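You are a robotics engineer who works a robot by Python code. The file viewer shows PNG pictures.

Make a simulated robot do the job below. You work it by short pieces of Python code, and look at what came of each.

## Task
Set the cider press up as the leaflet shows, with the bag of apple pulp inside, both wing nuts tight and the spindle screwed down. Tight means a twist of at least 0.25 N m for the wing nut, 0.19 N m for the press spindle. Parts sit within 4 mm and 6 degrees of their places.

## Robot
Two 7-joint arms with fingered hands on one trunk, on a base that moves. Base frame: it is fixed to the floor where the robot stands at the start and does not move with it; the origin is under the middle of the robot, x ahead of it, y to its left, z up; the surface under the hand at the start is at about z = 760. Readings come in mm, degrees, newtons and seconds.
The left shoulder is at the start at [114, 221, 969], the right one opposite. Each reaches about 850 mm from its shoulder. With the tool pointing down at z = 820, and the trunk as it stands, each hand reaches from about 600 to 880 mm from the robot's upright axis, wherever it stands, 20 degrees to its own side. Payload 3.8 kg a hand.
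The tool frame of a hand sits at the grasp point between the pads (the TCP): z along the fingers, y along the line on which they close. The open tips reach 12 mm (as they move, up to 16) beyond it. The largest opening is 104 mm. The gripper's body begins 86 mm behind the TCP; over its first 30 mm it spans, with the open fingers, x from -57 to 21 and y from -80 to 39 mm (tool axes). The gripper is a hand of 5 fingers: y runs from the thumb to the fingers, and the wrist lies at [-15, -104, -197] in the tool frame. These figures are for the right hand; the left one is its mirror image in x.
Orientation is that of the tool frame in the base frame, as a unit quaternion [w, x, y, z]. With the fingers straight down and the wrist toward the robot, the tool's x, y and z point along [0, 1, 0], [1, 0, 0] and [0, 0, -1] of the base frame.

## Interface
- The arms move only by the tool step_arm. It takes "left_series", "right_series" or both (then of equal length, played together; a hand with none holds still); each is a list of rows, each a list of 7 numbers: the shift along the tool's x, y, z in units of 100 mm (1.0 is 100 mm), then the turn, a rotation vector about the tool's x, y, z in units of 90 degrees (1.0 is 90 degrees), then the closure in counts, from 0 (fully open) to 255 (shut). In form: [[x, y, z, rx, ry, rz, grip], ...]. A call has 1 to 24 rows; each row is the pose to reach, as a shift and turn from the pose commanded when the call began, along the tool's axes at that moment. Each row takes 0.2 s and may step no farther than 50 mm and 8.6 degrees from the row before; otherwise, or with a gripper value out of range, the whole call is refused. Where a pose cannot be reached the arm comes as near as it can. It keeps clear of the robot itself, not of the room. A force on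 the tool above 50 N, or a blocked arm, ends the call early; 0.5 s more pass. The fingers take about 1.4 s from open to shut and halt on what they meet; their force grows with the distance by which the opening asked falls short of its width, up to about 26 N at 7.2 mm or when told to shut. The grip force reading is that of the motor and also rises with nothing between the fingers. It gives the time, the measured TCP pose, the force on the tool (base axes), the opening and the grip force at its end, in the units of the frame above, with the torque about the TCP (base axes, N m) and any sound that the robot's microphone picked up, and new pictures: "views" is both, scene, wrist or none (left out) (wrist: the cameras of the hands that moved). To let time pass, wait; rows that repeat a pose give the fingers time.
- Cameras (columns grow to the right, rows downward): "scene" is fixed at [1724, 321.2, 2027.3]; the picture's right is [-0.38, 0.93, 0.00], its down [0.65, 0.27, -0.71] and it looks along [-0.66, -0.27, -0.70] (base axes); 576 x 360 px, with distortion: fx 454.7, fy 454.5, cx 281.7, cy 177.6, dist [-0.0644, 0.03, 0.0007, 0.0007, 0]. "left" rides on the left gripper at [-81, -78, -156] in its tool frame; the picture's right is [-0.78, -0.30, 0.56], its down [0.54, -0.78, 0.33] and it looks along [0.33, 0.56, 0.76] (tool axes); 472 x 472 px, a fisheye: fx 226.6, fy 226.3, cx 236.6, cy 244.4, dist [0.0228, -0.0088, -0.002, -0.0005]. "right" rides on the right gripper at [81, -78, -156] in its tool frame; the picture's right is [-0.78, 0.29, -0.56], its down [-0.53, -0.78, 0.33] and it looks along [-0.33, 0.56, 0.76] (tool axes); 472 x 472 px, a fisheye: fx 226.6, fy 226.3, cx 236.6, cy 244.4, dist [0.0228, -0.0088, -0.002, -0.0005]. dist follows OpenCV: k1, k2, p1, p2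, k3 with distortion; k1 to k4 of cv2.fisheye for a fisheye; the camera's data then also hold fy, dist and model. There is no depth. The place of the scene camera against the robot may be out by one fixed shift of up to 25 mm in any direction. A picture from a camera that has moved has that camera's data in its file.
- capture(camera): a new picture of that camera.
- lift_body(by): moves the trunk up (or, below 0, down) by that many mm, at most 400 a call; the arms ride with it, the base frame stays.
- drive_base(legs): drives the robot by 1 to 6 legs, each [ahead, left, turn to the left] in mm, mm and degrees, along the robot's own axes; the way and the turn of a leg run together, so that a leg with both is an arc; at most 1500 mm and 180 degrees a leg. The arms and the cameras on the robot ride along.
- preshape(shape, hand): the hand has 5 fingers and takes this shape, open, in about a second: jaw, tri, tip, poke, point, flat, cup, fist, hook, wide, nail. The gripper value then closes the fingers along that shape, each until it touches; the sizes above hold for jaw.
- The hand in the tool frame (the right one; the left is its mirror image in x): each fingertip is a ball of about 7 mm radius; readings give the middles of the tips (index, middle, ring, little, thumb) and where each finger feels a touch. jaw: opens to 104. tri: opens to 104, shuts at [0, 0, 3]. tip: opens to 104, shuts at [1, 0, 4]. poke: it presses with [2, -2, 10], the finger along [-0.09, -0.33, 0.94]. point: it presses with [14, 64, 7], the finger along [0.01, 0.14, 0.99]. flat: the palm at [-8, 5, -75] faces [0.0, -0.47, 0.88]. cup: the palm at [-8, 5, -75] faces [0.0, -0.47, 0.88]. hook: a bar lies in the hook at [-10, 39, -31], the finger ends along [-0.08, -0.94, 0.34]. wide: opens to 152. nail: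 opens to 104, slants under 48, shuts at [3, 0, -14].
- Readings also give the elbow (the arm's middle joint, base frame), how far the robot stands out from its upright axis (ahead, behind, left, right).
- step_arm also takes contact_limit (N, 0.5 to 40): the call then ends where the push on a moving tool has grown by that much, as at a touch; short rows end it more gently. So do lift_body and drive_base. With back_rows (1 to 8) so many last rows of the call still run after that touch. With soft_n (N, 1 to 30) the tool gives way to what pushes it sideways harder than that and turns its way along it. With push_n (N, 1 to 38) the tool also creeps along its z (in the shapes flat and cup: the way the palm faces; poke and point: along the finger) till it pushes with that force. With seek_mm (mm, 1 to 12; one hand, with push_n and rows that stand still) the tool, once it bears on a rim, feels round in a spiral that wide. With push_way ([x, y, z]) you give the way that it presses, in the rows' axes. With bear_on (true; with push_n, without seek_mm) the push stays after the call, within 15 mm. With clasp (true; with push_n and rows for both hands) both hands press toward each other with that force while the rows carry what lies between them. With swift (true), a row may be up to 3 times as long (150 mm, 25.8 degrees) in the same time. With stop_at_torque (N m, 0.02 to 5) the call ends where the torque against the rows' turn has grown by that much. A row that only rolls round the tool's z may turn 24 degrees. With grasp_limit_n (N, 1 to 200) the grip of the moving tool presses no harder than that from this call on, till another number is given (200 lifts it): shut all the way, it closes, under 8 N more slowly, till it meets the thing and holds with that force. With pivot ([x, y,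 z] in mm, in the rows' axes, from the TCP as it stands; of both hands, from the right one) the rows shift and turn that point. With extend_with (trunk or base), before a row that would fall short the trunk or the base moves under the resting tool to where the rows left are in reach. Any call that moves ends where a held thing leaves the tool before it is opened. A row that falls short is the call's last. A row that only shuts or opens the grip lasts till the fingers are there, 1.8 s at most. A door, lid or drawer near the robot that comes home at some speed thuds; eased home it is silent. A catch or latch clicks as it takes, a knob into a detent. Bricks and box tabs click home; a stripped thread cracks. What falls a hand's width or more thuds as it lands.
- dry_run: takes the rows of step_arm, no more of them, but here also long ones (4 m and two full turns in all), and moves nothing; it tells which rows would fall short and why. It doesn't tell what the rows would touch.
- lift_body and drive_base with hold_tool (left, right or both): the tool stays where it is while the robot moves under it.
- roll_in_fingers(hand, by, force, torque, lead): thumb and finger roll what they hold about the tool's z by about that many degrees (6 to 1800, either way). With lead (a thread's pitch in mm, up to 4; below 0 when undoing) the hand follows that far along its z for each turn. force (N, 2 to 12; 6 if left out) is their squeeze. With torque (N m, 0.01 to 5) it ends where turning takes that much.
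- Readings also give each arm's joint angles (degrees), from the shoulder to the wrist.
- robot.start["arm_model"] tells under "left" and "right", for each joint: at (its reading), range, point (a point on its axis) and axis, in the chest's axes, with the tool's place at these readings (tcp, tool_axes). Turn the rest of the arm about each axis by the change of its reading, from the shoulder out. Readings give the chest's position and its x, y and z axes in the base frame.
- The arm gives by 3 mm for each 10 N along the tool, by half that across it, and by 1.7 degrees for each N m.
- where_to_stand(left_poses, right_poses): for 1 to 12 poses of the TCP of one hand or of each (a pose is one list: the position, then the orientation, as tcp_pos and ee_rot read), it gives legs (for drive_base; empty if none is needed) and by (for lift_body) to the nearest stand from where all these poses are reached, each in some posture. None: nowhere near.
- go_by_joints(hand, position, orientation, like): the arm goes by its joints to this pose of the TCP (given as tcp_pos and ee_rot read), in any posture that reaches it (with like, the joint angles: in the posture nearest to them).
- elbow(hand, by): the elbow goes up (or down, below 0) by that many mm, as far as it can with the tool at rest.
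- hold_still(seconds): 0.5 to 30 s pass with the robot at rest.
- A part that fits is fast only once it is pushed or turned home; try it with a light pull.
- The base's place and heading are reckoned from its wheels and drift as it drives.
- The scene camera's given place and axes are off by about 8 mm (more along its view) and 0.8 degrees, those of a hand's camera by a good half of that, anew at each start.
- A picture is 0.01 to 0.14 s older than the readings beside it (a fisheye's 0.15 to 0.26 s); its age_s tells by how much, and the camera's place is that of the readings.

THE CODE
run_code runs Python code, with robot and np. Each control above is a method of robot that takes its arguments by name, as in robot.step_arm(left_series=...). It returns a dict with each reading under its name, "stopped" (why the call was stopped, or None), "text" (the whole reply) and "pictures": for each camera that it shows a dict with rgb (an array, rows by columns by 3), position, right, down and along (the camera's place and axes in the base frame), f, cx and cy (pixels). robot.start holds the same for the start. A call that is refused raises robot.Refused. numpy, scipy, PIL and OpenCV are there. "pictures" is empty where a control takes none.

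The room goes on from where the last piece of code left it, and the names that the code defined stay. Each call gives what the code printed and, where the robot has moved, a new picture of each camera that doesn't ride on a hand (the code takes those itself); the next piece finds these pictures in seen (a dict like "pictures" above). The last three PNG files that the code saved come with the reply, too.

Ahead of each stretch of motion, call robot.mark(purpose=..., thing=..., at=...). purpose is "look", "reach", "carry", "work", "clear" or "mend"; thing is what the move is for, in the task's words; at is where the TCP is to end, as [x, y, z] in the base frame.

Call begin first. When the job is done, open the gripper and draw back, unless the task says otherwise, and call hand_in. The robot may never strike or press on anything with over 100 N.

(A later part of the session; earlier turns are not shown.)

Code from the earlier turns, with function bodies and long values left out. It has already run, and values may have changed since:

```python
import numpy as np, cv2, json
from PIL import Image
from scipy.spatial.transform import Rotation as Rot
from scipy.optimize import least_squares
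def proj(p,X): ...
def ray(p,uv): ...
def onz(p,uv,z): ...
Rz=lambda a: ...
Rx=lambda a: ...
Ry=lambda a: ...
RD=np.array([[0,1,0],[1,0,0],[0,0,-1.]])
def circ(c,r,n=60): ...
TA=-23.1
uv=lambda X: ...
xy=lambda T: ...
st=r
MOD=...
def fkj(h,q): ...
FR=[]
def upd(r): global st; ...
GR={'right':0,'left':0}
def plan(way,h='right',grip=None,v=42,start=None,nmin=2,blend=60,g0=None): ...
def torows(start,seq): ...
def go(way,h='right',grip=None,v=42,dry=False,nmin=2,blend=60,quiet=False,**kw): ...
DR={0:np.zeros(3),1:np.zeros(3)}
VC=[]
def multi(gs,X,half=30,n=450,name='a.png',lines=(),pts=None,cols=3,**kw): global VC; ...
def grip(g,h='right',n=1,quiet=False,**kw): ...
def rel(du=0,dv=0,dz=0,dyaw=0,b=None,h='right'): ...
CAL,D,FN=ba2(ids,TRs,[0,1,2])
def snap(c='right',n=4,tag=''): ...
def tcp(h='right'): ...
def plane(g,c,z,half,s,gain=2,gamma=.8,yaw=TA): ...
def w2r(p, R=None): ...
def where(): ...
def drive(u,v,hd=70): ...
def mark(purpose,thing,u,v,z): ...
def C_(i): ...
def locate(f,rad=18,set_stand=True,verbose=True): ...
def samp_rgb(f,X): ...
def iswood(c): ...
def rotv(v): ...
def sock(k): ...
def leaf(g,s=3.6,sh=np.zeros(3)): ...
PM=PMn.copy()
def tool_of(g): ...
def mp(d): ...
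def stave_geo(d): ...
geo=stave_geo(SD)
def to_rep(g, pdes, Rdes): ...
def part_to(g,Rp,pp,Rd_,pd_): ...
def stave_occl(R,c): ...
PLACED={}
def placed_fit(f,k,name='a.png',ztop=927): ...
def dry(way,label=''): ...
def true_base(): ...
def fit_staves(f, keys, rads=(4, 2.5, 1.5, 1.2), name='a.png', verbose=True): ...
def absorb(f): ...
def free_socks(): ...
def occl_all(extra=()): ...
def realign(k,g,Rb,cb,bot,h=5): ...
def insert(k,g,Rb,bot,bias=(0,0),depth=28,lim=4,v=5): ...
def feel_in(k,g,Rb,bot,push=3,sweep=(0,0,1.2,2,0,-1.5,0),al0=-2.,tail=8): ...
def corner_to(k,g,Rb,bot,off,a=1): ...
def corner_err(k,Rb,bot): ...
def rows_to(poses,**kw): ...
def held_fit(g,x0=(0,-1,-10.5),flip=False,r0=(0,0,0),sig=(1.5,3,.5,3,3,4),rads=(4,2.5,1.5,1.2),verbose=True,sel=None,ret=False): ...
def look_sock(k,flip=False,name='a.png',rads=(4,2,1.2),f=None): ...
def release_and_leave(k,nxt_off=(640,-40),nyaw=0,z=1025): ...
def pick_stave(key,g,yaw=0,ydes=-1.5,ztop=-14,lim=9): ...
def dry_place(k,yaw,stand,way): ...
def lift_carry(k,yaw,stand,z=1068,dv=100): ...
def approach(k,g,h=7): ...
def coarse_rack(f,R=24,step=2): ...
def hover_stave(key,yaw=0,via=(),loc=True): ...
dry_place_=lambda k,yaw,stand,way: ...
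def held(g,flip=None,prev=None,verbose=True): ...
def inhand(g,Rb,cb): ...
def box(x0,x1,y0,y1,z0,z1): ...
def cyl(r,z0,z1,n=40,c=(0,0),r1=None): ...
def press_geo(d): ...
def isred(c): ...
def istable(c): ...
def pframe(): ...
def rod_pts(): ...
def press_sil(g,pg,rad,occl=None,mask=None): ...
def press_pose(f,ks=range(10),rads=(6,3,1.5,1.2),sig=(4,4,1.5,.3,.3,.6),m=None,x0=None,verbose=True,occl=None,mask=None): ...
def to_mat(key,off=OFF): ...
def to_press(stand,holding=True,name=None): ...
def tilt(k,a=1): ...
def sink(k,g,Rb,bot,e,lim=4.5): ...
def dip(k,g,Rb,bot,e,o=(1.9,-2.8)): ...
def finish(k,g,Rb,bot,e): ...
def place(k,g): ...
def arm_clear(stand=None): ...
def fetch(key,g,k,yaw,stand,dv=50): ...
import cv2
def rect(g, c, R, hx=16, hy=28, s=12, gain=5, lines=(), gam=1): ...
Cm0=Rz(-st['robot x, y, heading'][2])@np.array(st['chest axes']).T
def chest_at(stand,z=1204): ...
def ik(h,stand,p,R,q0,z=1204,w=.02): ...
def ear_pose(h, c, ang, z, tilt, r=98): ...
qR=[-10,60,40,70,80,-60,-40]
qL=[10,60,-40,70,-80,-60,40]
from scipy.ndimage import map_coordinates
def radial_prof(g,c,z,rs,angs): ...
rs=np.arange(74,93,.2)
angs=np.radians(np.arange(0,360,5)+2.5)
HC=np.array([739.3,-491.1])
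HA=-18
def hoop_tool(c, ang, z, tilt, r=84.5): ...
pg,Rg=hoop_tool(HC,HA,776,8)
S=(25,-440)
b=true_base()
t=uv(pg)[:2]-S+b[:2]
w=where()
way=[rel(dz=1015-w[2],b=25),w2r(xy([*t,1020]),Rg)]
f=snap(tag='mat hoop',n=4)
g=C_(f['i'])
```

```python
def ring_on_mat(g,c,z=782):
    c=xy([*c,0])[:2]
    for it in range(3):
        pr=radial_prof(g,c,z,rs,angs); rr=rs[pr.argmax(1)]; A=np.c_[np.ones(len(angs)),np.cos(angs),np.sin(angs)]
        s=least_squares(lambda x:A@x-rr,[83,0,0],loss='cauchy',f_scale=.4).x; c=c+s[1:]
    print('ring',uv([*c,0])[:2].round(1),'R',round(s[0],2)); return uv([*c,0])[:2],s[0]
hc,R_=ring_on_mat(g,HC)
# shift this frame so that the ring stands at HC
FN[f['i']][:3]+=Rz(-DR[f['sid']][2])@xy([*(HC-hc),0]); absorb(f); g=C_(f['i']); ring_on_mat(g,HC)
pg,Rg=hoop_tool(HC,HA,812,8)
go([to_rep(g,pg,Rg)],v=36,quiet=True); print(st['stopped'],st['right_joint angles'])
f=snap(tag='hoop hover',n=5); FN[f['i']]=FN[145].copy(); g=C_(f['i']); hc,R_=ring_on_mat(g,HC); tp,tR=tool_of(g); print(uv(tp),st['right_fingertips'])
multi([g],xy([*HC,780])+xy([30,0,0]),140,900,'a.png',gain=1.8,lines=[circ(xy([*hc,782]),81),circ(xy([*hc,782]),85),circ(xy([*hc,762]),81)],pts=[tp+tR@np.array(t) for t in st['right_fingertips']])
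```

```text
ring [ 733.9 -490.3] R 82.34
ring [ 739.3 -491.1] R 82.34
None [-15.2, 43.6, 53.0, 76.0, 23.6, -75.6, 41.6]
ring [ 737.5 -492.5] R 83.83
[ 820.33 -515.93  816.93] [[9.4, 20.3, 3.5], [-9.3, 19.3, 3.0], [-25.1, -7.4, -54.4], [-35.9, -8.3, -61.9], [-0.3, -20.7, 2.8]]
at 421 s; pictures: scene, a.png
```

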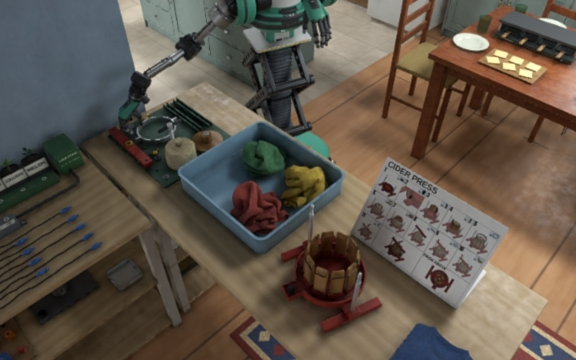

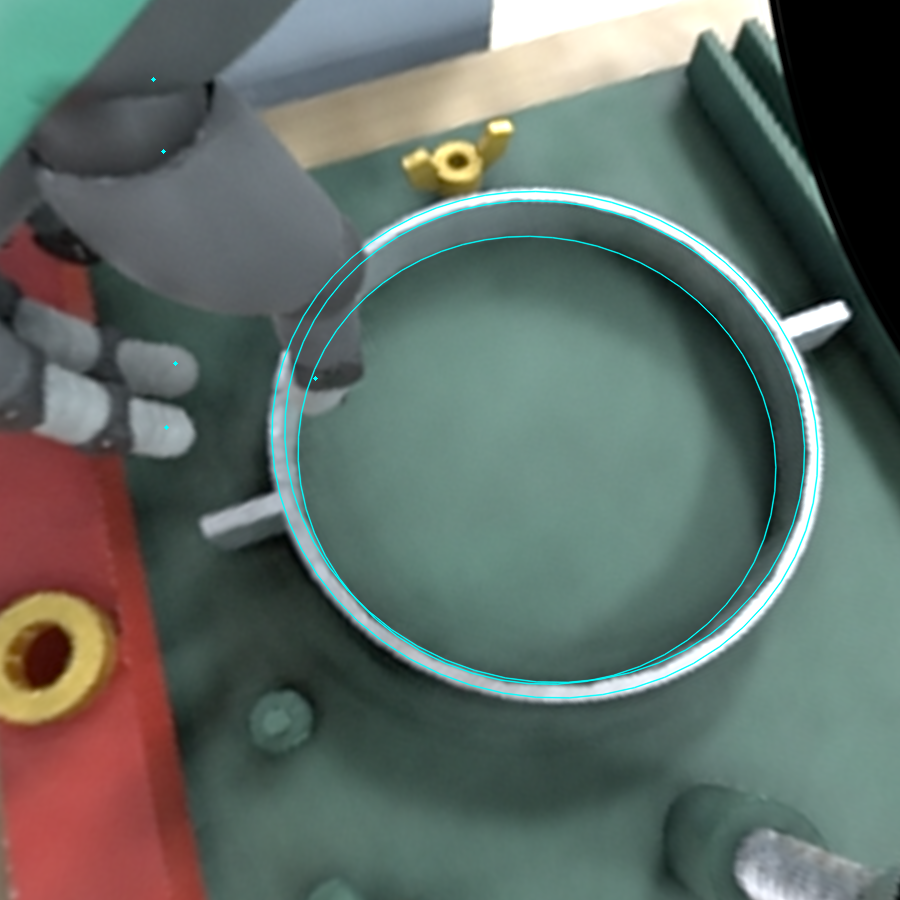

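```python
FN[f['i']][2]-=2; g=C_(f['i']); hc,R_=ring_on_mat(g,HC)
pg,Rg=hoop_tool(hc,HA,778.7,8,r=85)
go([to_rep(g,pg,Rg)],v=14,quiet=True); print(st['stopped'],st['right_force'],st['right_touch'])
f=snap(tag='hoop open',n=4); FN[f['i']]=FN[g['i']].copy(); g=C_(f['i']); hc2,R_=ring_on_mat(g,hc); tp,tR=tool_of(g); print(uv(tp),'r',np.linalg.norm(uv(tp)[:2]-hc2))
multi([g],pg,45,700,'a.png',gain=1.8,lines=[circ(xy([*hc2,782]),81),circ(xy([*hc2,782]),85),circ(xy([*hc2,762]),81)],pts=[tp+tR@np.array(t) for t in st['right_fingertips']])
```

```text
ring [ 738.1 -491.8] R 82.97
None [-2.3, 1.3, 4.5] [[5.4, 20.2, 12.4], [-7.2, 49.9, -22.5], None, None, None]
ring [ 737.8 -491. ] R 83.19
[ 817.8  -518.18  780.85] r 84.46629762962924
at 423 s; pictures: scene, a.png
```

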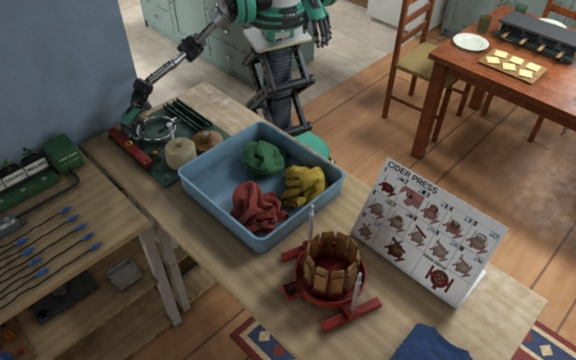

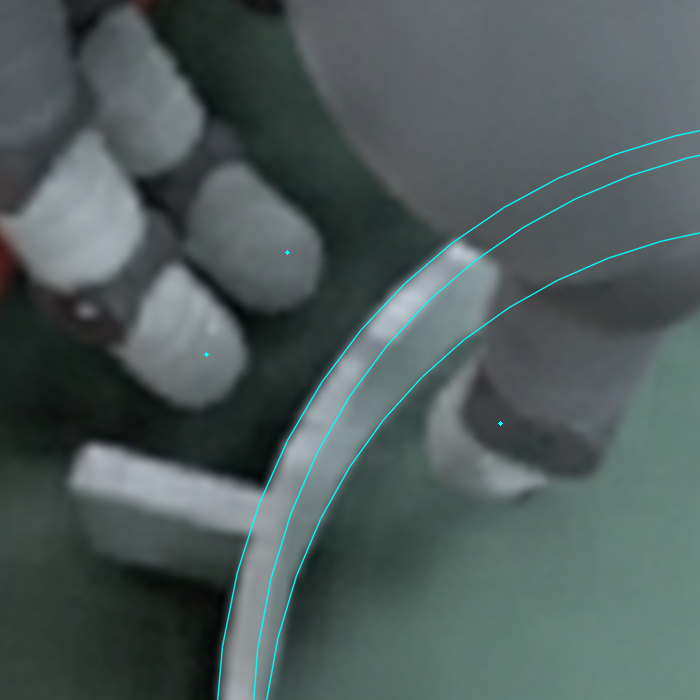

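```python
grip(255,grasp_limit_n=22)
mark('carry','hoop',835,475,925)
f=snap(tag='hoop gripped',n=4); FN[f['i']]=FN[g['i']].copy(); g=C_(f['i']); hc3,R_=ring_on_mat(g,hc2); tp,tR=tool_of(g); print(uv(tp))
multi([g],xy([*hc3,780])+xy([30,0,0]),140,800,'a.png',gain=1.8,lines=[circ(xy([*hc3,782]),81),circ(xy([*hc3,782]),85),circ(xy([*hc3,762]),81)],pts=[tp+tR@np.array(t) for t in st['right_fingertips']])
```

```text
t 424.1 stop None | uv [ 891.7 -413.9  779.8] yaw -10.9 zaxis [-0.14  0.03 -0.99] F [-0.5, 0.7, 0.7] T [-0.04, -0.03, 0.0] open 2.1 gf 22.0
   q [-13.9, 41.8, 50.5, 72.0, 22.3, -70.4, 41.6] elbow [ 516. -550.  998.] base [-80.1, -442.8, 53.7] chestz 1198.3
   >> right_touch: [[8.4, -1.1, 3.0], [-9.2, -1.3, 3.6], -, -, [-0.6, -2.5, 0.9]]
   >> right joints allow a turn about the tool's z of: [70.0, -80.0]
   tips [8.6, 3.7, 2.8] [-10.4, 3.2, 3.1] [0.1, -8.1, 1.5]
ring [ 737.1 -493. ] R 83.62
[ 817.26 -520.32  779.13]
at 424 s; pictures: scene, a.png
```

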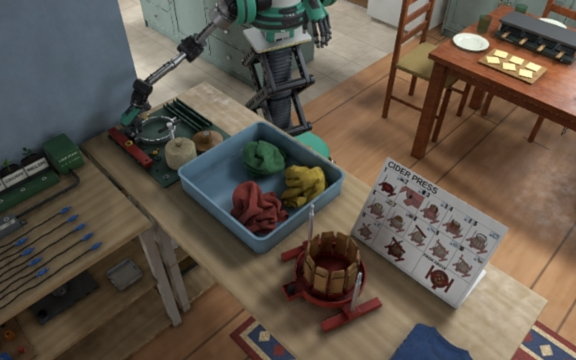

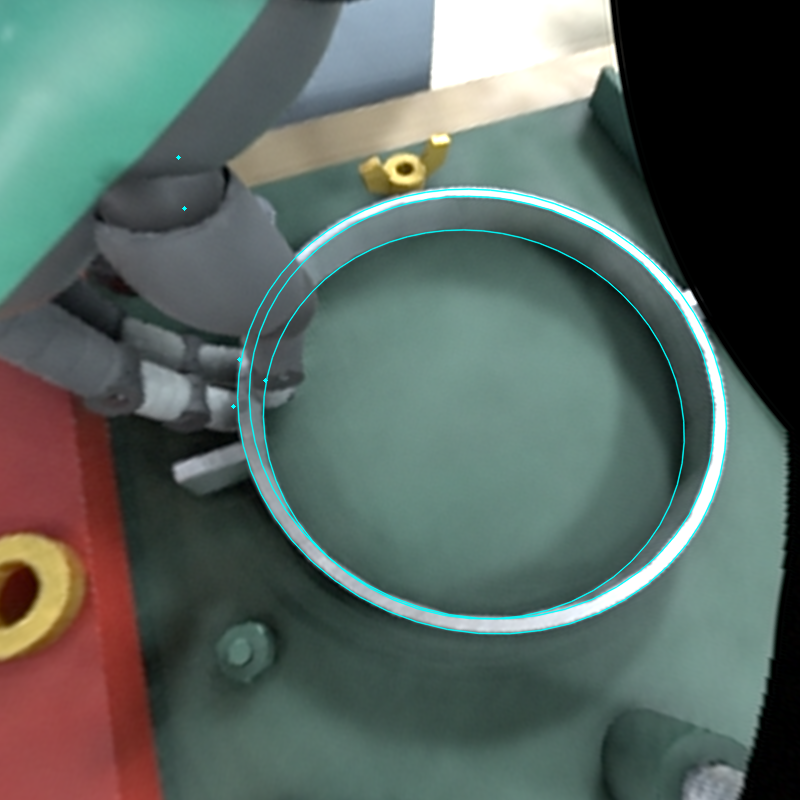

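```python
def ring_curves(R,c,n=90):
    a=np.radians(np.arange(n)*360/n+2); d=np.c_[np.cos(a),np.sin(a),0*a]; t=np.c_[-np.sin(a),np.cos(a),0*a]
    P_=np.vstack([d*85,d*81,d*81+[0,0,-20]]); return P_@R.T+c,np.vstack([t,t,t])@R.T
def ring_lines(R,c):
    L=[circ([0,0,0],85,90),circ([0,0,0],81,90),circ([0,0,-20],81,90)]
    for s in (1,-1): L.append(np.array([[s*85,4,0],[s*109,4,0],[s*109,-4,0],[s*85,-4,0]]))
    return [l@R.T+c for l in L]
def edge_any(f,q,nn,rad):
    s=np.arange(-rad-1,rad+1.01,.1); t=np.c_[nn[:,1],-nn[:,0]]
    X=q[:,None,:]+nn[:,None,:]*s[None,:,None]; I=sum(samp_rgb(f,X+d*t[:,None,:]) for d in(-1,0,1))/3
    G=np.linalg.norm(I[:,10:]-I[:,:-10],axis=2); sj=s[5:-5]; pk=np.zeros_like(G,bool); pk[:,1:-1]=(G[:,1:-1]>=G[:,:-2])&(G[:,1:-1]>=G[:,2:])
    sc=np.where(pk,G*np.exp(-.5*(sj/rad)**2),0); b=sc.argmax(1); return q+nn*sj[b][:,None],sc.max(1)
def ring_fit(g,R0,c0,rads=(3,2,1.2),sig=(5,5,5,6,6),verbose=True):
    f=FR[g['i']]; x=np.zeros(5); sig=np.array(sig,float); tp,tR=tool_of(g)
    unp=lambda x:(R0@rotv([x[3],x[4],0]),c0+x[:3])
    for rad in rads:
        X,Tn=ring_curves(*unp(x)); q0=proj(g,X); t=proj(g,X+Tn)-q0; t/=np.linalg.norm(t,axis=1,keepdims=True); nn=np.c_[t[:,1],-t[:,0]]
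        q,sc=edge_any(f,q0,nn,rad); L=(X-tp)@tR
        ok=(sc>6)&(np.linalg.norm(q-[236.6,244.4],axis=1)<226)&(q.max(1)<466)&~((L[:,0]<12)&(L[:,1]>-42))
        def fun(x):
            r=((proj(g,ring_curves(*unp(x))[0][ok])-q[ok])*nn[ok]).sum(1)/max(.35,rad/4); return np.r_[np.sign(r)*np.sqrt(2*np.log1p(r*r/2)),x/sig]
        sol=least_squares(fun,x); x=sol.x
    R,c=unp(x); r=np.abs(sol.fun[:-5]); score=float((sc[ok].clip(0,40)*(r<1)).sum()/40)
    if verbose: print('ring fit',x.round(2),'n',ok.sum(),'med',round(float(np.median(r))*.35,2),'score',round(score,1),'normal uv',uv(R[:,2]).round(3),'c',uv(c).round(1))
    return R,c,score
Rh,ch,_=ring_fit(g,Rz(TA),xy([*hc3,782])); tp,tR=tool_of(g); HIH=(tR.T@Rh,tR.T@(ch-tp))
go([rel(dz=35)],v=12,quiet=True); r=upd(robot.hold_still(seconds=.5)); print(st['stopped'],st['right_force'],st.get('right_mean force'),st['right_ft_torque'],st['right_touch'],st['right_opening'])
f=snap(tag='hoop lifted',n=4); FN[f['i']]=FN[g['i']].copy(); g=C_(f['i']); tp,tR=tool_of(g)
best=None
for dr in range(-6,22,3):
    Rx_=tR@Rx(dr)@tR.T; pv=tp+tR@[0,-2,2]
    s=ring_fit(g,Rx_@tR@HIH[0],pv+Rx_@(tp+tR@HIH[1]-pv),verbose=False)
    if best is None or s[2]>best[2]: best=s
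Rh,ch,_=ring_fit(g,best[0],best[1])
multi([g],ch+xy([30,0,0]),140,800,'a.png',gain=1.8,lines=ring_lines(Rh,ch))
```

```text
ring fit [-0.19 -0.29  0.56  0.25 -0.11] n 178 med 0.16 score 123.8 normal uv [-0. -0.  1.] c [ 737.  -493.3  782.6]
None [-0.2, 0.0, -2.5] [-0.34, -0.12, -2.41] [-0.1, -0.1, 0.01] [[5.6, 0.2, 4.4], [-6.0, 0.4, 9.9], None, None, [0.1, -3.0, 0.1]] 0.0
ring fit [ 1.45 -1.55  2.78  2.06  0.11] n 93 med 0.43 score 35.6 normal uv [-0.04 -0.    1.  ] c [ 740.  -492.7  814.4]
at 426 s; pictures: scene, a.png
```

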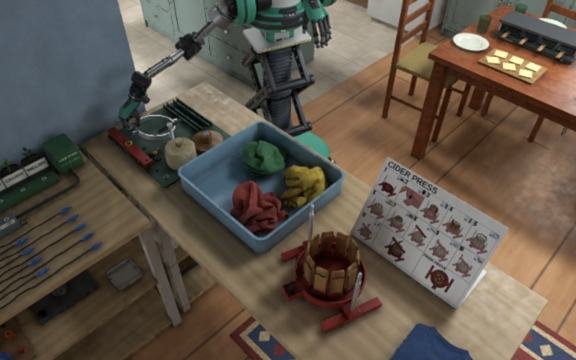

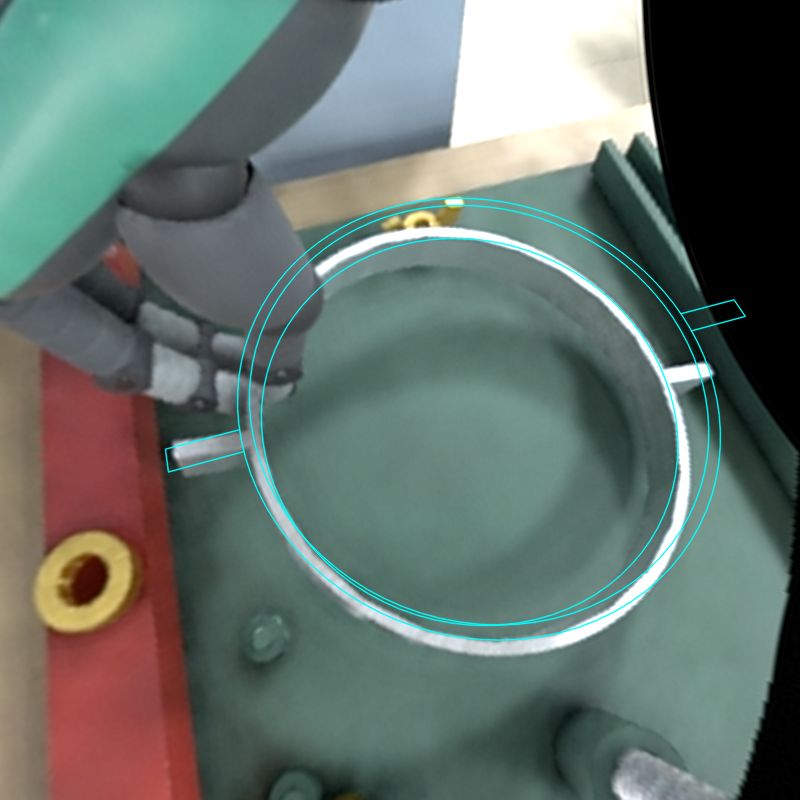

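```python
def ring_search(g,HIH,drs=range(-24,25,3),yws=range(-15,16,3),rls=(-4,0,4)):
    tp,tR=tool_of(g); pv=tp+tR@[0,-2,2]; f=FR[g['i']]; im=cv2.GaussianBlur(f['f32'],(0,0),1.0)
    G=np.sqrt((cv2.Sobel(im,cv2.CV_32F,1,0)**2+cv2.Sobel(im,cv2.CV_32F,0,1)**2).sum(2)); G=np.minimum(G,150); C=[]
    for dr in drs:
        for yw in yws:
            for rl in rls:
                M=tR@Rx(dr)@Rz(yw)@Ry(rl)@tR.T; R=M@tR@HIH[0]; c=pv+M@(tp+tR@HIH[1]-pv); q=proj(g,ring_curves(R,c)[0])
                C.append((map_coordinates(G,[q[:,1],q[:,0]],order=1).mean(),dr,yw,rl,R,c))
    C.sort(key=lambda t:-t[0]); S=[ring_fit(g,c[4],c[5],rads=(5,3,2,1.2),verbose=False) for c in C[:10]]; b=max(S,key=lambda s:s[2])
    return ring_fit(g,b[0],b[1],rads=(2,1.2))
def ring_ear(g,R,c):
    # turn the ring about its axis so that its ears match the picture
    im=FR[g['i']]['f32'].sum(2); A=np.arange(-25,25,.25); sc=[]
    for a in A:
        L=np.array([[s*r,y,0] for s in (1,-1) for r in np.arange(88,108,2) for y in (-2.5,0,2.5,-6.5,6.5)]); w=np.tile([1,1,1,-1.5,-1.5],len(L)//5)
        q=proj(g,L@(R@Rz(a)).T+c); ok=np.repeat((np.linalg.norm(q-[236.6,244.4],axis=1)<228).reshape(-1,5).all(1),5); sc.append((map_coordinates(im,[q[:,1],q[:,0]],order=1)*w*ok).sum())
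    return R@Rz(A[np.argmax(sc)])
Rh,ch,_=ring_search(g,HIH); Rh=ring_ear(g,Rh,ch)
X,_=ring_curves(Rh,ch); print('lowest bottom z',X[:,2].min(),'tilt',np.degrees(np.arccos(Rh[2,2])),'ear yaw',np.degrees(np.arctan2(*uv(Rh[:,0])[1::-1])))
print('tips in ring frame',[(lambda L:(round(np.hypot(L[0],L[1]),1),round(np.degrees(np.arctan2(L[1],L[0])),1),round(L[2],1)))(Rh.T@(tp+tR@np.array(st['right_fingertips'][j])-ch)) for j in (0,1,4)],st['right_fingertips'])
multi([g],ch+xy([30,0,0]),140,800,'a.png',gain=1.8,lines=ring_lines(Rh,ch))
```

```text
ring fit [ 0.01 -0.01  0.02  0.01 -0.  ] n 186 med 0.11 score 148.7 normal uv [-0.19  0.03  0.98] c [ 739.3 -487.6  801.5]
lowest bottom z 766.4947527012905 tilt 10.969092594447128 ear yaw -3.8001453772266283
tips in ring frame [(np.float64(86.9), np.float64(-13.8), np.float64(-8.2)), (np.float64(88.3), np.float64(-24.1), np.float64(-6.6)), (np.float64(76.8), np.float64(-18.0), np.float64(-3.6))] [[6.3, 3.7, 3.2], [-9.5, 3.4, 2.2], [-25.3, -5.1, -65.4], [-36.9, -5.7, -71.3], [0.6, -7.4, 2.3]]
at 426 s; pictures: a.png
```

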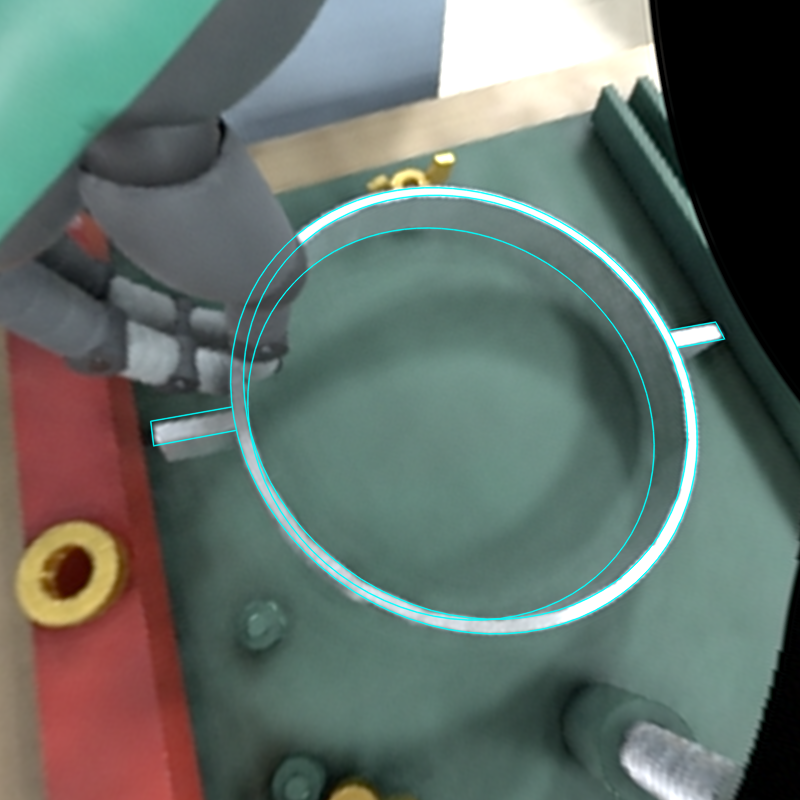

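```python
g145=C_(145)
im=plane(g145,xy([745,-490,0]),772,160,3,gain=1.8).copy()
Image.fromarray(im).save('a.png')
multi([C_(145),C_(146),C_(19),C_(121),C_(75),C_(5)],np.array([xy([800,-600,768])]*6),35,400,'b.png',gain=2)
multi([C_(145),C_(146),C_(147),C_(129),C_(75),C_(128)],np.array([xy([612,-365,772])]*6),45,400,'c.png',gain=2.5)
```

```text
at 426 s; pictures: a.png, b.png, c.png
```

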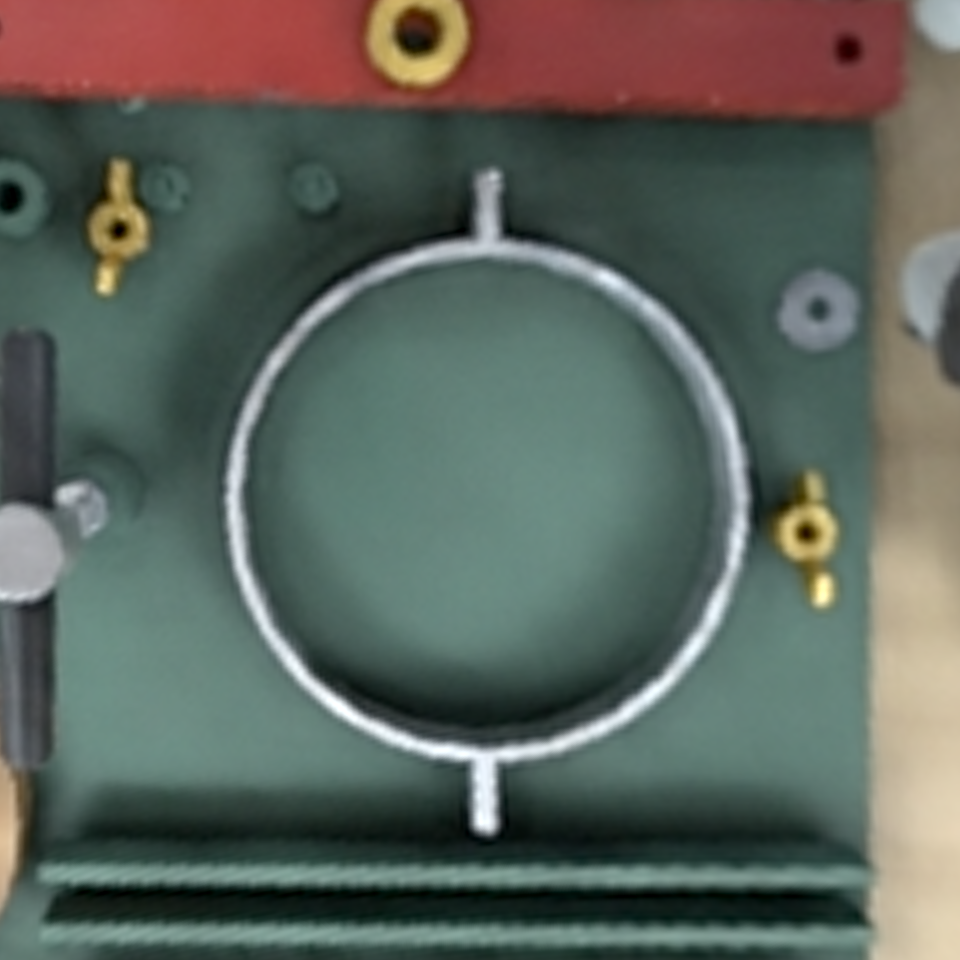

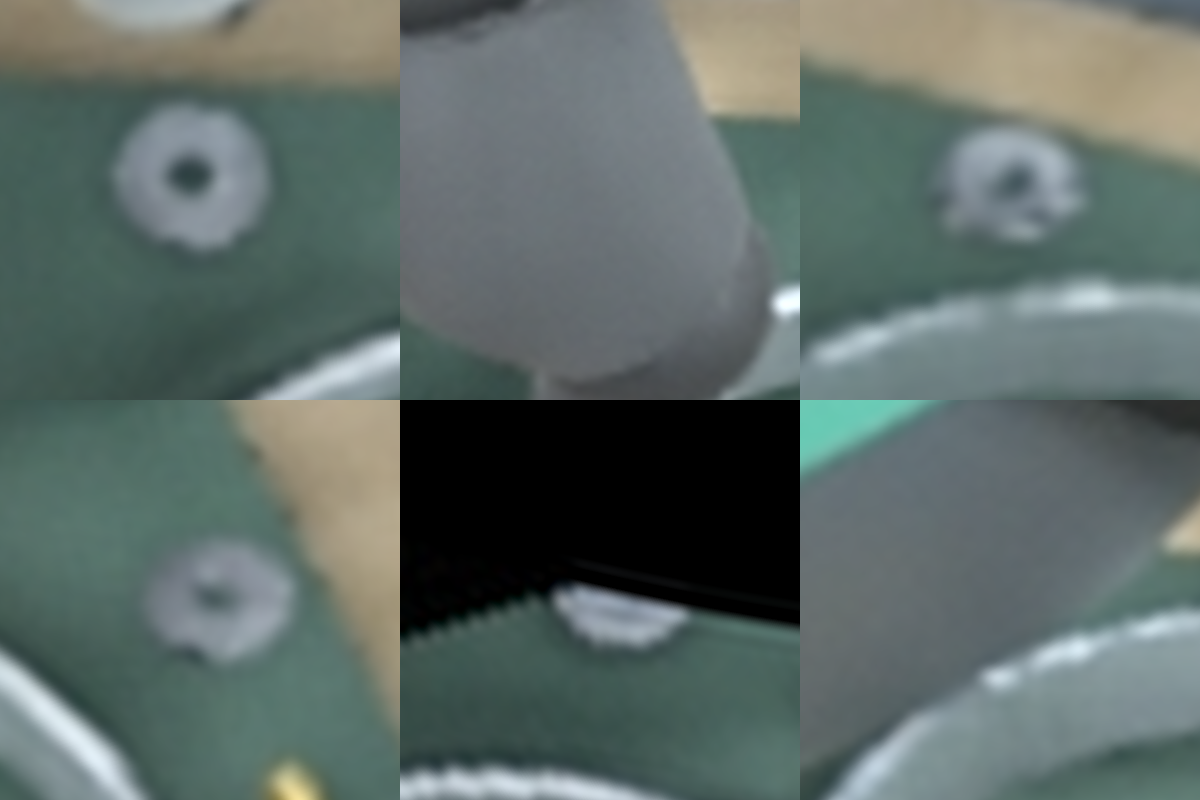

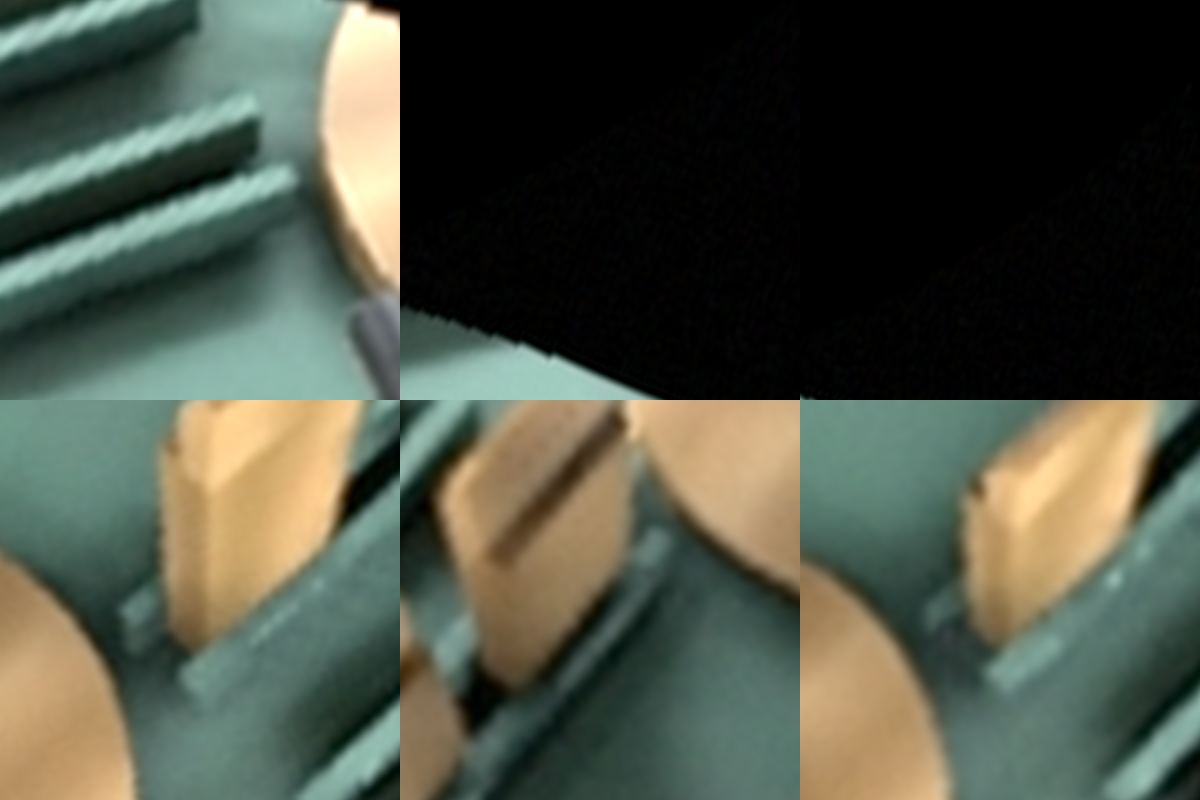

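```python
mark('mend','hoop',661,-430,780)
g148=C_(148); tp0,tR0=tool_of(g148); c0=xy([737.0,-493.3,0]); c1=xy([741,-489,0])
def swing(a,dz,fr):
    M=Rz(a); return to_rep(g,M@(tp0-c0)+c0+(c1-c0)*fr+[0,0,dz],M@tR0)
way=[swing(-9,34,.3)+(0,),swing(-18,32,.6)+(0,),swing(-26,26,.85)+(0,),swing(-32,15,1)+(0,),swing(-34,1.5,1)]
go(way,v=20,quiet=True); print(st['stopped'],st['right_force'],st['right_touch'])
grip(195,quiet=True)
f=snap(tag='hoop put',n=3); FN[f['i']]=FN[g['i']].copy(); g=C_(f['i']); hc,R_=ring_on_mat(g,[741,-489]); Rh,ch,_=ring_fit(g,Rz(TA-36),xy([*hc,782.5])); Rh=ring_ear(g,Rh,ch); ea=np.degrees(np.arctan2(*uv(Rh[:,0])[1::-1])); print('ear yaw',ea)
multi([g],ch+xy([30,0,0]),140,800,'a.png',gain=1.8,lines=ring_lines(Rh,ch))
```

```text
None [-0.4, 0.3, -1.5] [[5.9, -0.9, 2.7], [-7.5, 0.4, 5.1], None, None, [-1.1, -2.6, 0.9]]
ring [ 738.2 -493.1] R 83.33
ring fit [-0.7  -0.16 -0.53  0.14 -0.19] n 178 med 0.18 score 130.3 normal uv [-0.  0.  1.] c [ 737.6 -493.5  782. ]
ear yaw -30.50021355297108
at 430 s; pictures: scene, a.png
```

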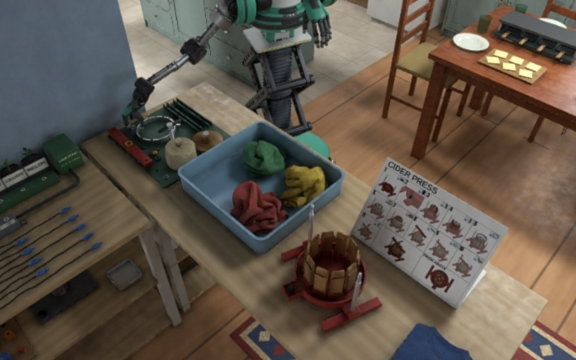

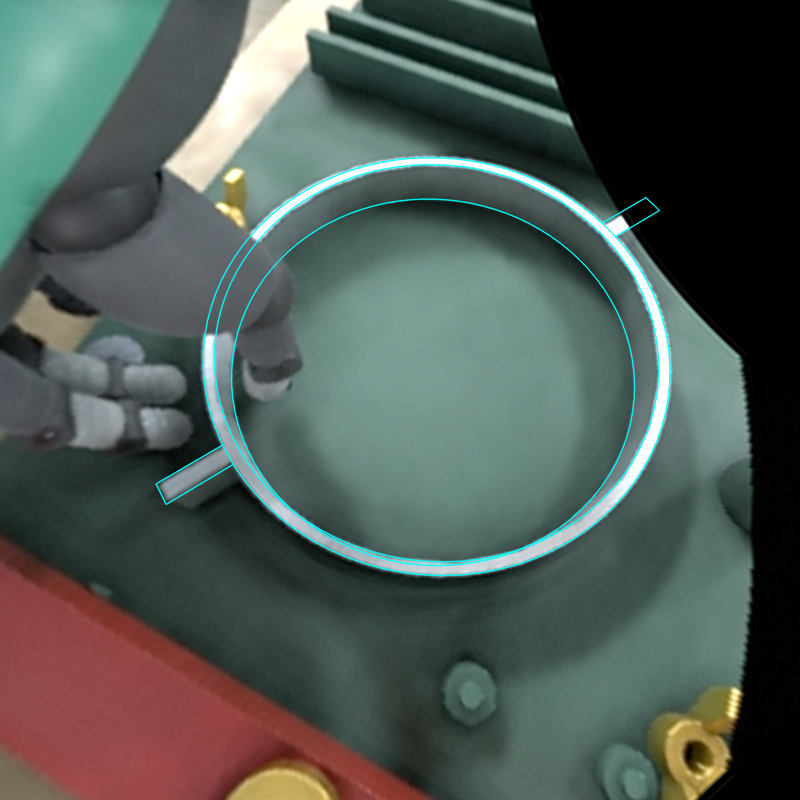

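```python
tp,tR=tool_of(g)
ys=np.arange(-70,70,1/6); zs=np.arange(-80,25,1/6); Z,Y=np.meshgrid(zs,ys,indexing='ij')
P_=tp+Y[...,None]*tR[:,1]+Z[...,None]*tR[:,2]; q=proj(g,P_.reshape(-1,3)).reshape(*Z.shape,2).astype(np.float32)
im=np.clip(cv2.remap(f['f32'],q[...,0],q[...,1],cv2.INTER_CUBIC)*2.2,0,255).astype(np.uint8).copy()
for y in range(-70,70,10): cv2.line(im,(int((y+70)*6),0),(int((y+70)*6),im.shape[0]),(0,255,255) if y else (255,255,0),1)
for z in range(-80,25,10): cv2.line(im,(0,int((z+80)*6)),(im.shape[1],int((z+80)*6)),(0,255,255) if z else (255,255,0),1)
# spheres of the given radius on x=0, as the camera sees them
def sph(c,r,col):
    C=tp+tR@c; a=C-g['position']; D=np.linalg.norm(a); a/=D; e1=np.cross(a,[0,0,1]); e1/=np.linalg.norm(e1); e2=np.cross(a,e1); t=np.linspace(0,6.3,60)
    d=a*D+r*(np.cos(t)[:,None]*e1+np.sin(t)[:,None]*e2); o=tR.T@(g['position']-tp); d=d@tR; X=o+d*(-o[0]/d[:,0])[:,None]
    cv2.polylines(im,[np.c_[(X[:,1]+70)*6,(X[:,2]+80)*6].astype(np.int32)],False,col,1)
t5=np.array(st['right_fingertips'][4]); print(st['right_fingertips']); sph(t5,7.5,(255,0,0)); sph(t5+[0,-4,-17],10,(255,0,255)); sph(np.array(st['right_fingertips'][0]),7.5,(255,0,0))
Image.fromarray(im).save('a.png')
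```

```text
[[8.7, 17.5, 3.8], [-9.0, 18.9, 3.2], [-25.1, -6.7, -57.0], [-36.4, -7.6, -63.6], [-0.4, -19.9, 3.0]]
at 430 s; pictures: a.png
```

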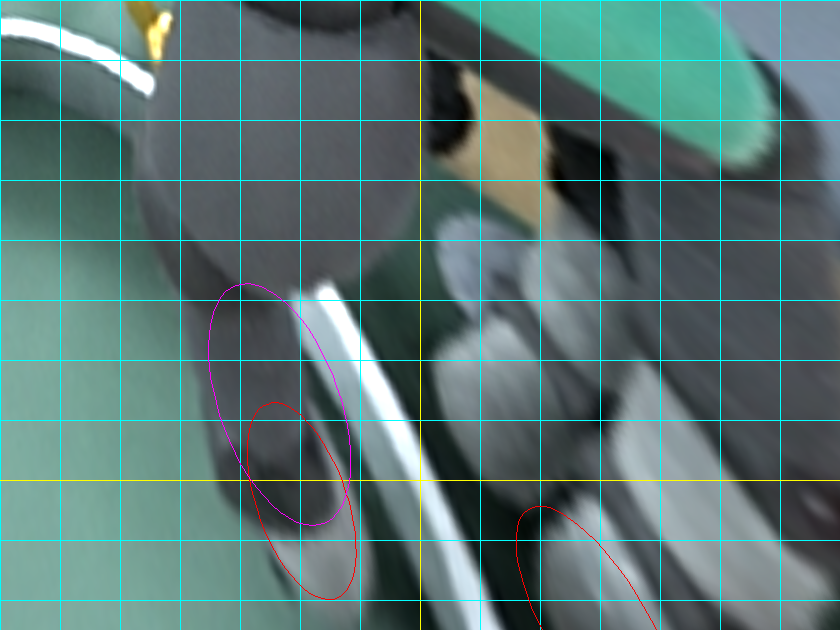

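```python
grip(255,grasp_limit_n=14,quiet=True)
go([rel(du=8.5,dv=-1,dyaw=-3)],v=8,quiet=True); print(st['stopped'],st['right_force'])
grip(200,quiet=True)
f=snap(tag='hoop put2',n=3); FN[f['i']]=FN[g['i']].copy(); g=C_(f['i']); hc,R_=ring_on_mat(g,[745,-492]); Rh,ch,_=ring_fit(g,Rz(TA-33),xy([*hc,782.5])); Rh=ring_ear(g,Rh,ch); ea=np.degrees(np.arctan2(*uv(Rh[:,0])[1::-1])); hc=uv(ch)[:2]
print('ear yaw',ea,'ear end',uv(ch-109*Rh[:,0]))
def ear_tool(c,ang,z,tilt=8,r=93.5):
    # tool at the near ear: fingers inside the band, thumb on the ear's end; tilt lowers the thumb
    d=np.array([np.cos(np.radians(ang)),np.sin(np.radians(ang))]); return xy([*(np.array(c)-r*d),z]),Rz(TA+ang)@Ry(-tilt)@RD
pg,Rg=ear_tool(hc,ea,812); print(uv(pg))
way=[rel(dz=36,b=14),to_rep(g,pg,Rg)]; dry(way+[to_rep(g,*ear_tool(hc,ea,780))])
```

```text
None [-0.8, -0.3, -0.3]
ring [ 748.8 -495.5] R 82.64
ring fit [-1.37 -0.01 -1.41  0.28 -0.39] n 178 med 0.12 score 130.4 normal uv [-0.01 -0.    1.  ] c [ 747.5 -496.   781.1]
ear yaw -30.500917473869443 ear end [ 653.6  -440.7   780.32]
[ 666.95 -448.56  812.  ]
 6 every row is in reach
at 436 s; pictures: scene
```

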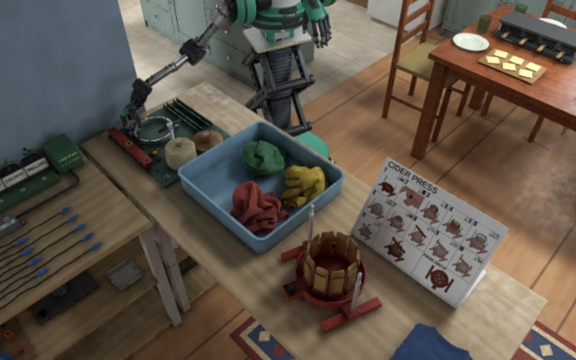

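```python
mark('reach','hoop',*uv(pg)[:2],780)
start,seq=plan(way,v=30,grip=148); n=len(seq)
seq=[(p,R,GR['right'] if i<2 else int(round(GR['right']+(148-GR['right'])*min(1,(i-1)/(n-3))))) for i,(p,R,_) in enumerate(seq)]
upd(robot.step_arm(right_series=torows(start,seq))); GR['right']=148; print(st['stopped'],st['right_joint angles'],st['right_opening'])
f=snap(tag='ear hover',n=4); FN[f['i']]=FN[g['i']].copy(); g=C_(f['i'])
Rh,ch,_=ring_fit(g,Rz(TA+ea),xy([*hc,782]),rads=(4,3,2,1.2),sig=(5,5,3,.3,.3)); Rh=ring_ear(g,Rh,ch); ea=np.degrees(np.arctan2(*uv(Rh[:,0])[1::-1])); tp,tR=tool_of(g); print(ea,uv(tp),Rh.T@(tp-ch))
multi([g,g],np.array([ch-60*Rh[:,0],ch-97*Rh[:,0]]),130,700,'a.png',gain=1.8,lines=ring_lines(Rh,ch),pts=[tp+tR@np.array(t) for t in st['right_fingertips']])
```

```text
None [-26.6, 25.1, 36.0, 117.4, -7.0, -92.6, 79.2] 41.6
ring fit [ 3.61 -0.78  2.84 -0.18  0.09] n 105 med 0.13 score 69.0 normal uv [0. 0. 1.] c [ 751.1 -495.3  784.8]
-30.751060868104666 [ 666.79 -447.83  812.38] [-96.82  -2.39  27.38]
at 438 s; pictures: scene, a.png
```

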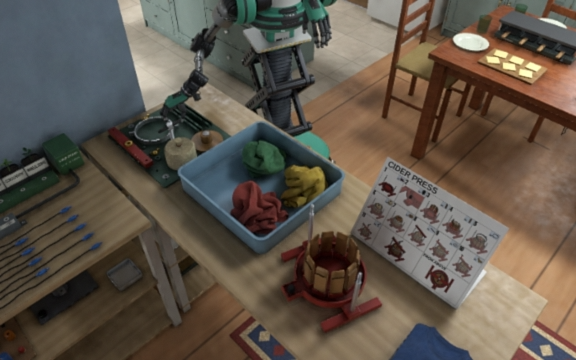

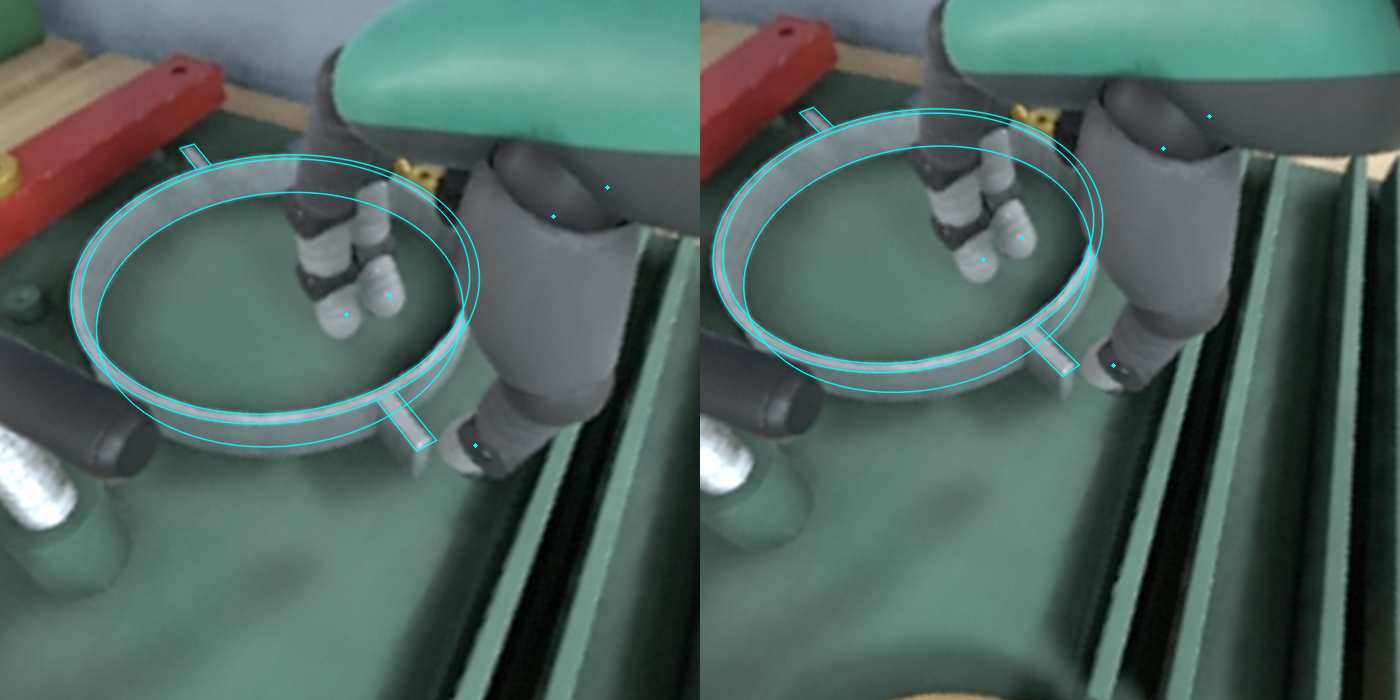

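```python
hc=uv(ch)[:2]; zt=ch[2]
ps=[to_rep(g,*ear_tool(hc,ea,zt+d)) for d in (22,14,8,4,1.5,-.5,-2.5,-4.5)]
r=rows_to(ps,contact_limit=2.5); print(st['right_touch'])
f=snap(tag='ear open',n=4); FN[f['i']]=FN[g['i']].copy(); g=C_(f['i'])
Rh,ch,_=ring_fit(g,Rh,ch,rads=(4,3,2,1.2),sig=(5,5,3,.3,.3)); Rh=ring_ear(g,Rh,ch); tp,tR=tool_of(g); print(uv(tp),Rh.T@(tp-ch),'tips',[np.round(Rh.T@(tp+tR@np.array(st['right_fingertips'][j])-ch),1) for j in (0,1,4)])
multi([g],ch-97*Rh[:,0]+[0,0,-5],45,800,'a.png',gain=1.8,lines=ring_lines(Rh,ch)+[np.array([[-109,4,0],[-109,4,-20],[-109,-4,-20],[-109,-4,0]])@Rh.T+ch],pts=[tp+tR@np.array(t) for t in st['right_fingertips']])
```

```text
stopped in row 8 (right hand F [-0.2, -0.4, 0.8] z 784.7 []
[None, None, None, None, [3.4, -32.9, 11.9]]
ring fit [-1.39  0.3   2.11 -0.04 -0.07] n 80 med 0.11 score 49.7 normal uv [0. 0. 1.] c [ 749.7 -495.6  786.9]
[ 670.16 -446.72  783.78] [-93.38   1.33  -3.2 ] tips [array([-63.8,   9.4,  -3.2]), array([-64.5,  -7.3,  -2.4]), array([-122.3,    1.4,   -9.6])]
at 441 s; pictures: scene, a.png
```

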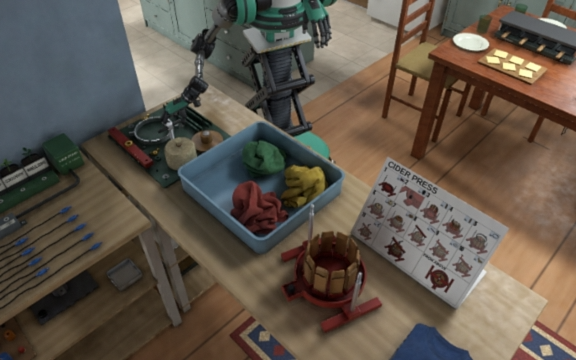

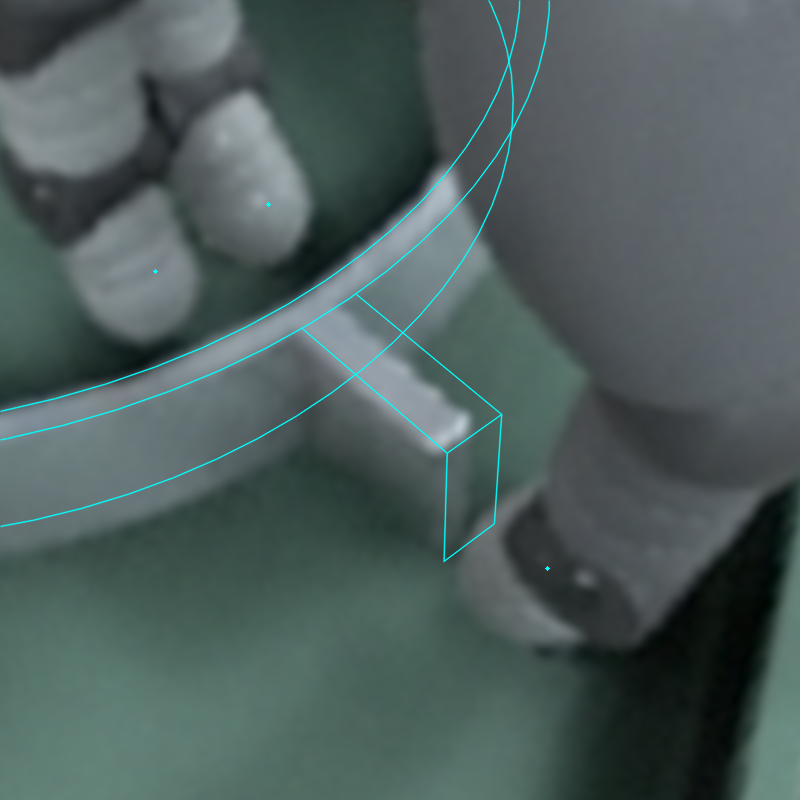

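```python
vc=VC[0]; ee=onz(vc,np.array([[449.,432.]]),ch[2])[0]; er=onz(vc,np.array([[318.,322.]]),ch[2])[0]
print('ear end',Rh.T@(ee-ch),'root',Rh.T@(er-ch))
yoff=(Rh.T@(ee-ch))[1]-2.9; print('shift',yoff)
th=tp+tR@np.array(st['right_fingertips'][4]); Rn=Rz(TA+ea)@Ry(-6.5)@RD
pn=th+Rh[:,1]*yoff+[0,0,.3]-Rn@np.array(st['right_fingertips'][4])
p_,R_=to_rep(g,pn,Rn); start=tcp()
upd(robot.step_arm(right_series=torows(start,[(p_,R_,155)]))); GR['right']=155
grip(255,grasp_limit_n=26)
f=snap(tag='ear gripped',n=4); FN[f['i']]=FN[g['i']].copy(); g=C_(f['i'])
Rh,ch,_=ring_fit(g,Rh,ch,rads=(4,3,2,1.2),sig=(5,5,3,2,2)); Rh=ring_ear(g,Rh,ch); tp,tR=tool_of(g); print('tips',[np.round(Rh.T@(tp+tR@np.array(st['right_fingertips'][j])-ch),1) for j in (0,1,4)])
multi([g],ch-97*Rh[:,0]+[0,0,-5],45,800,'a.png',gain=1.8,lines=ring_lines(Rh,ch),pts=[tp+tR@np.array(t) for t in st['right_fingertips']])
```

```text
ear end [-991.9   649.72 -351.41] root [-994.71  667.68 -338.46]
shift 646.8173732360293
Traceback (most recent call last):
  File "code160", line 7, in <module>
    upd(robot.step_arm(right_series=torows(start,[(p_,R_,155)]))); GR['right']=155
        ~~~~~~~~~~~~~~^^^^^^^^^^^^^^^^^^^^^^^^^^^^^^^^^^^^^^^^^^
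Refused: row 1 steps farther than a row can; nothing moved
at 441 s; pictures: scene
```

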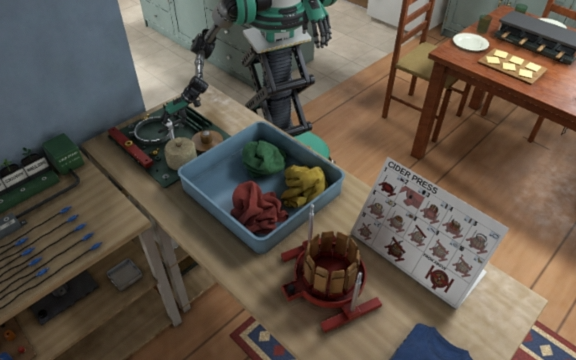

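```python
def bp(g,q,z):
    d=ray(g,q)[0]; return g['position']+d*(z-g['position'][2])/d[2]
ee=bp(vc,(449,432),ch[2]); er=bp(vc,(318,322),ch[2]); print('ear end',Rh.T@(ee-ch),'root',Rh.T@(er-ch), Rh.T@(bp(vc,(432,450),ch[2])-ch), Rh.T@(bp(vc,(470,420),ch[2])-ch))
```

```text
ear end [-107.06    1.88   -0.04] root [-85.43   2.03  -0.03] [-107.67    4.9    -0.03] [-107.34   -0.94   -0.05]
at 441 s; pictures: none, as the robot has not moved
```

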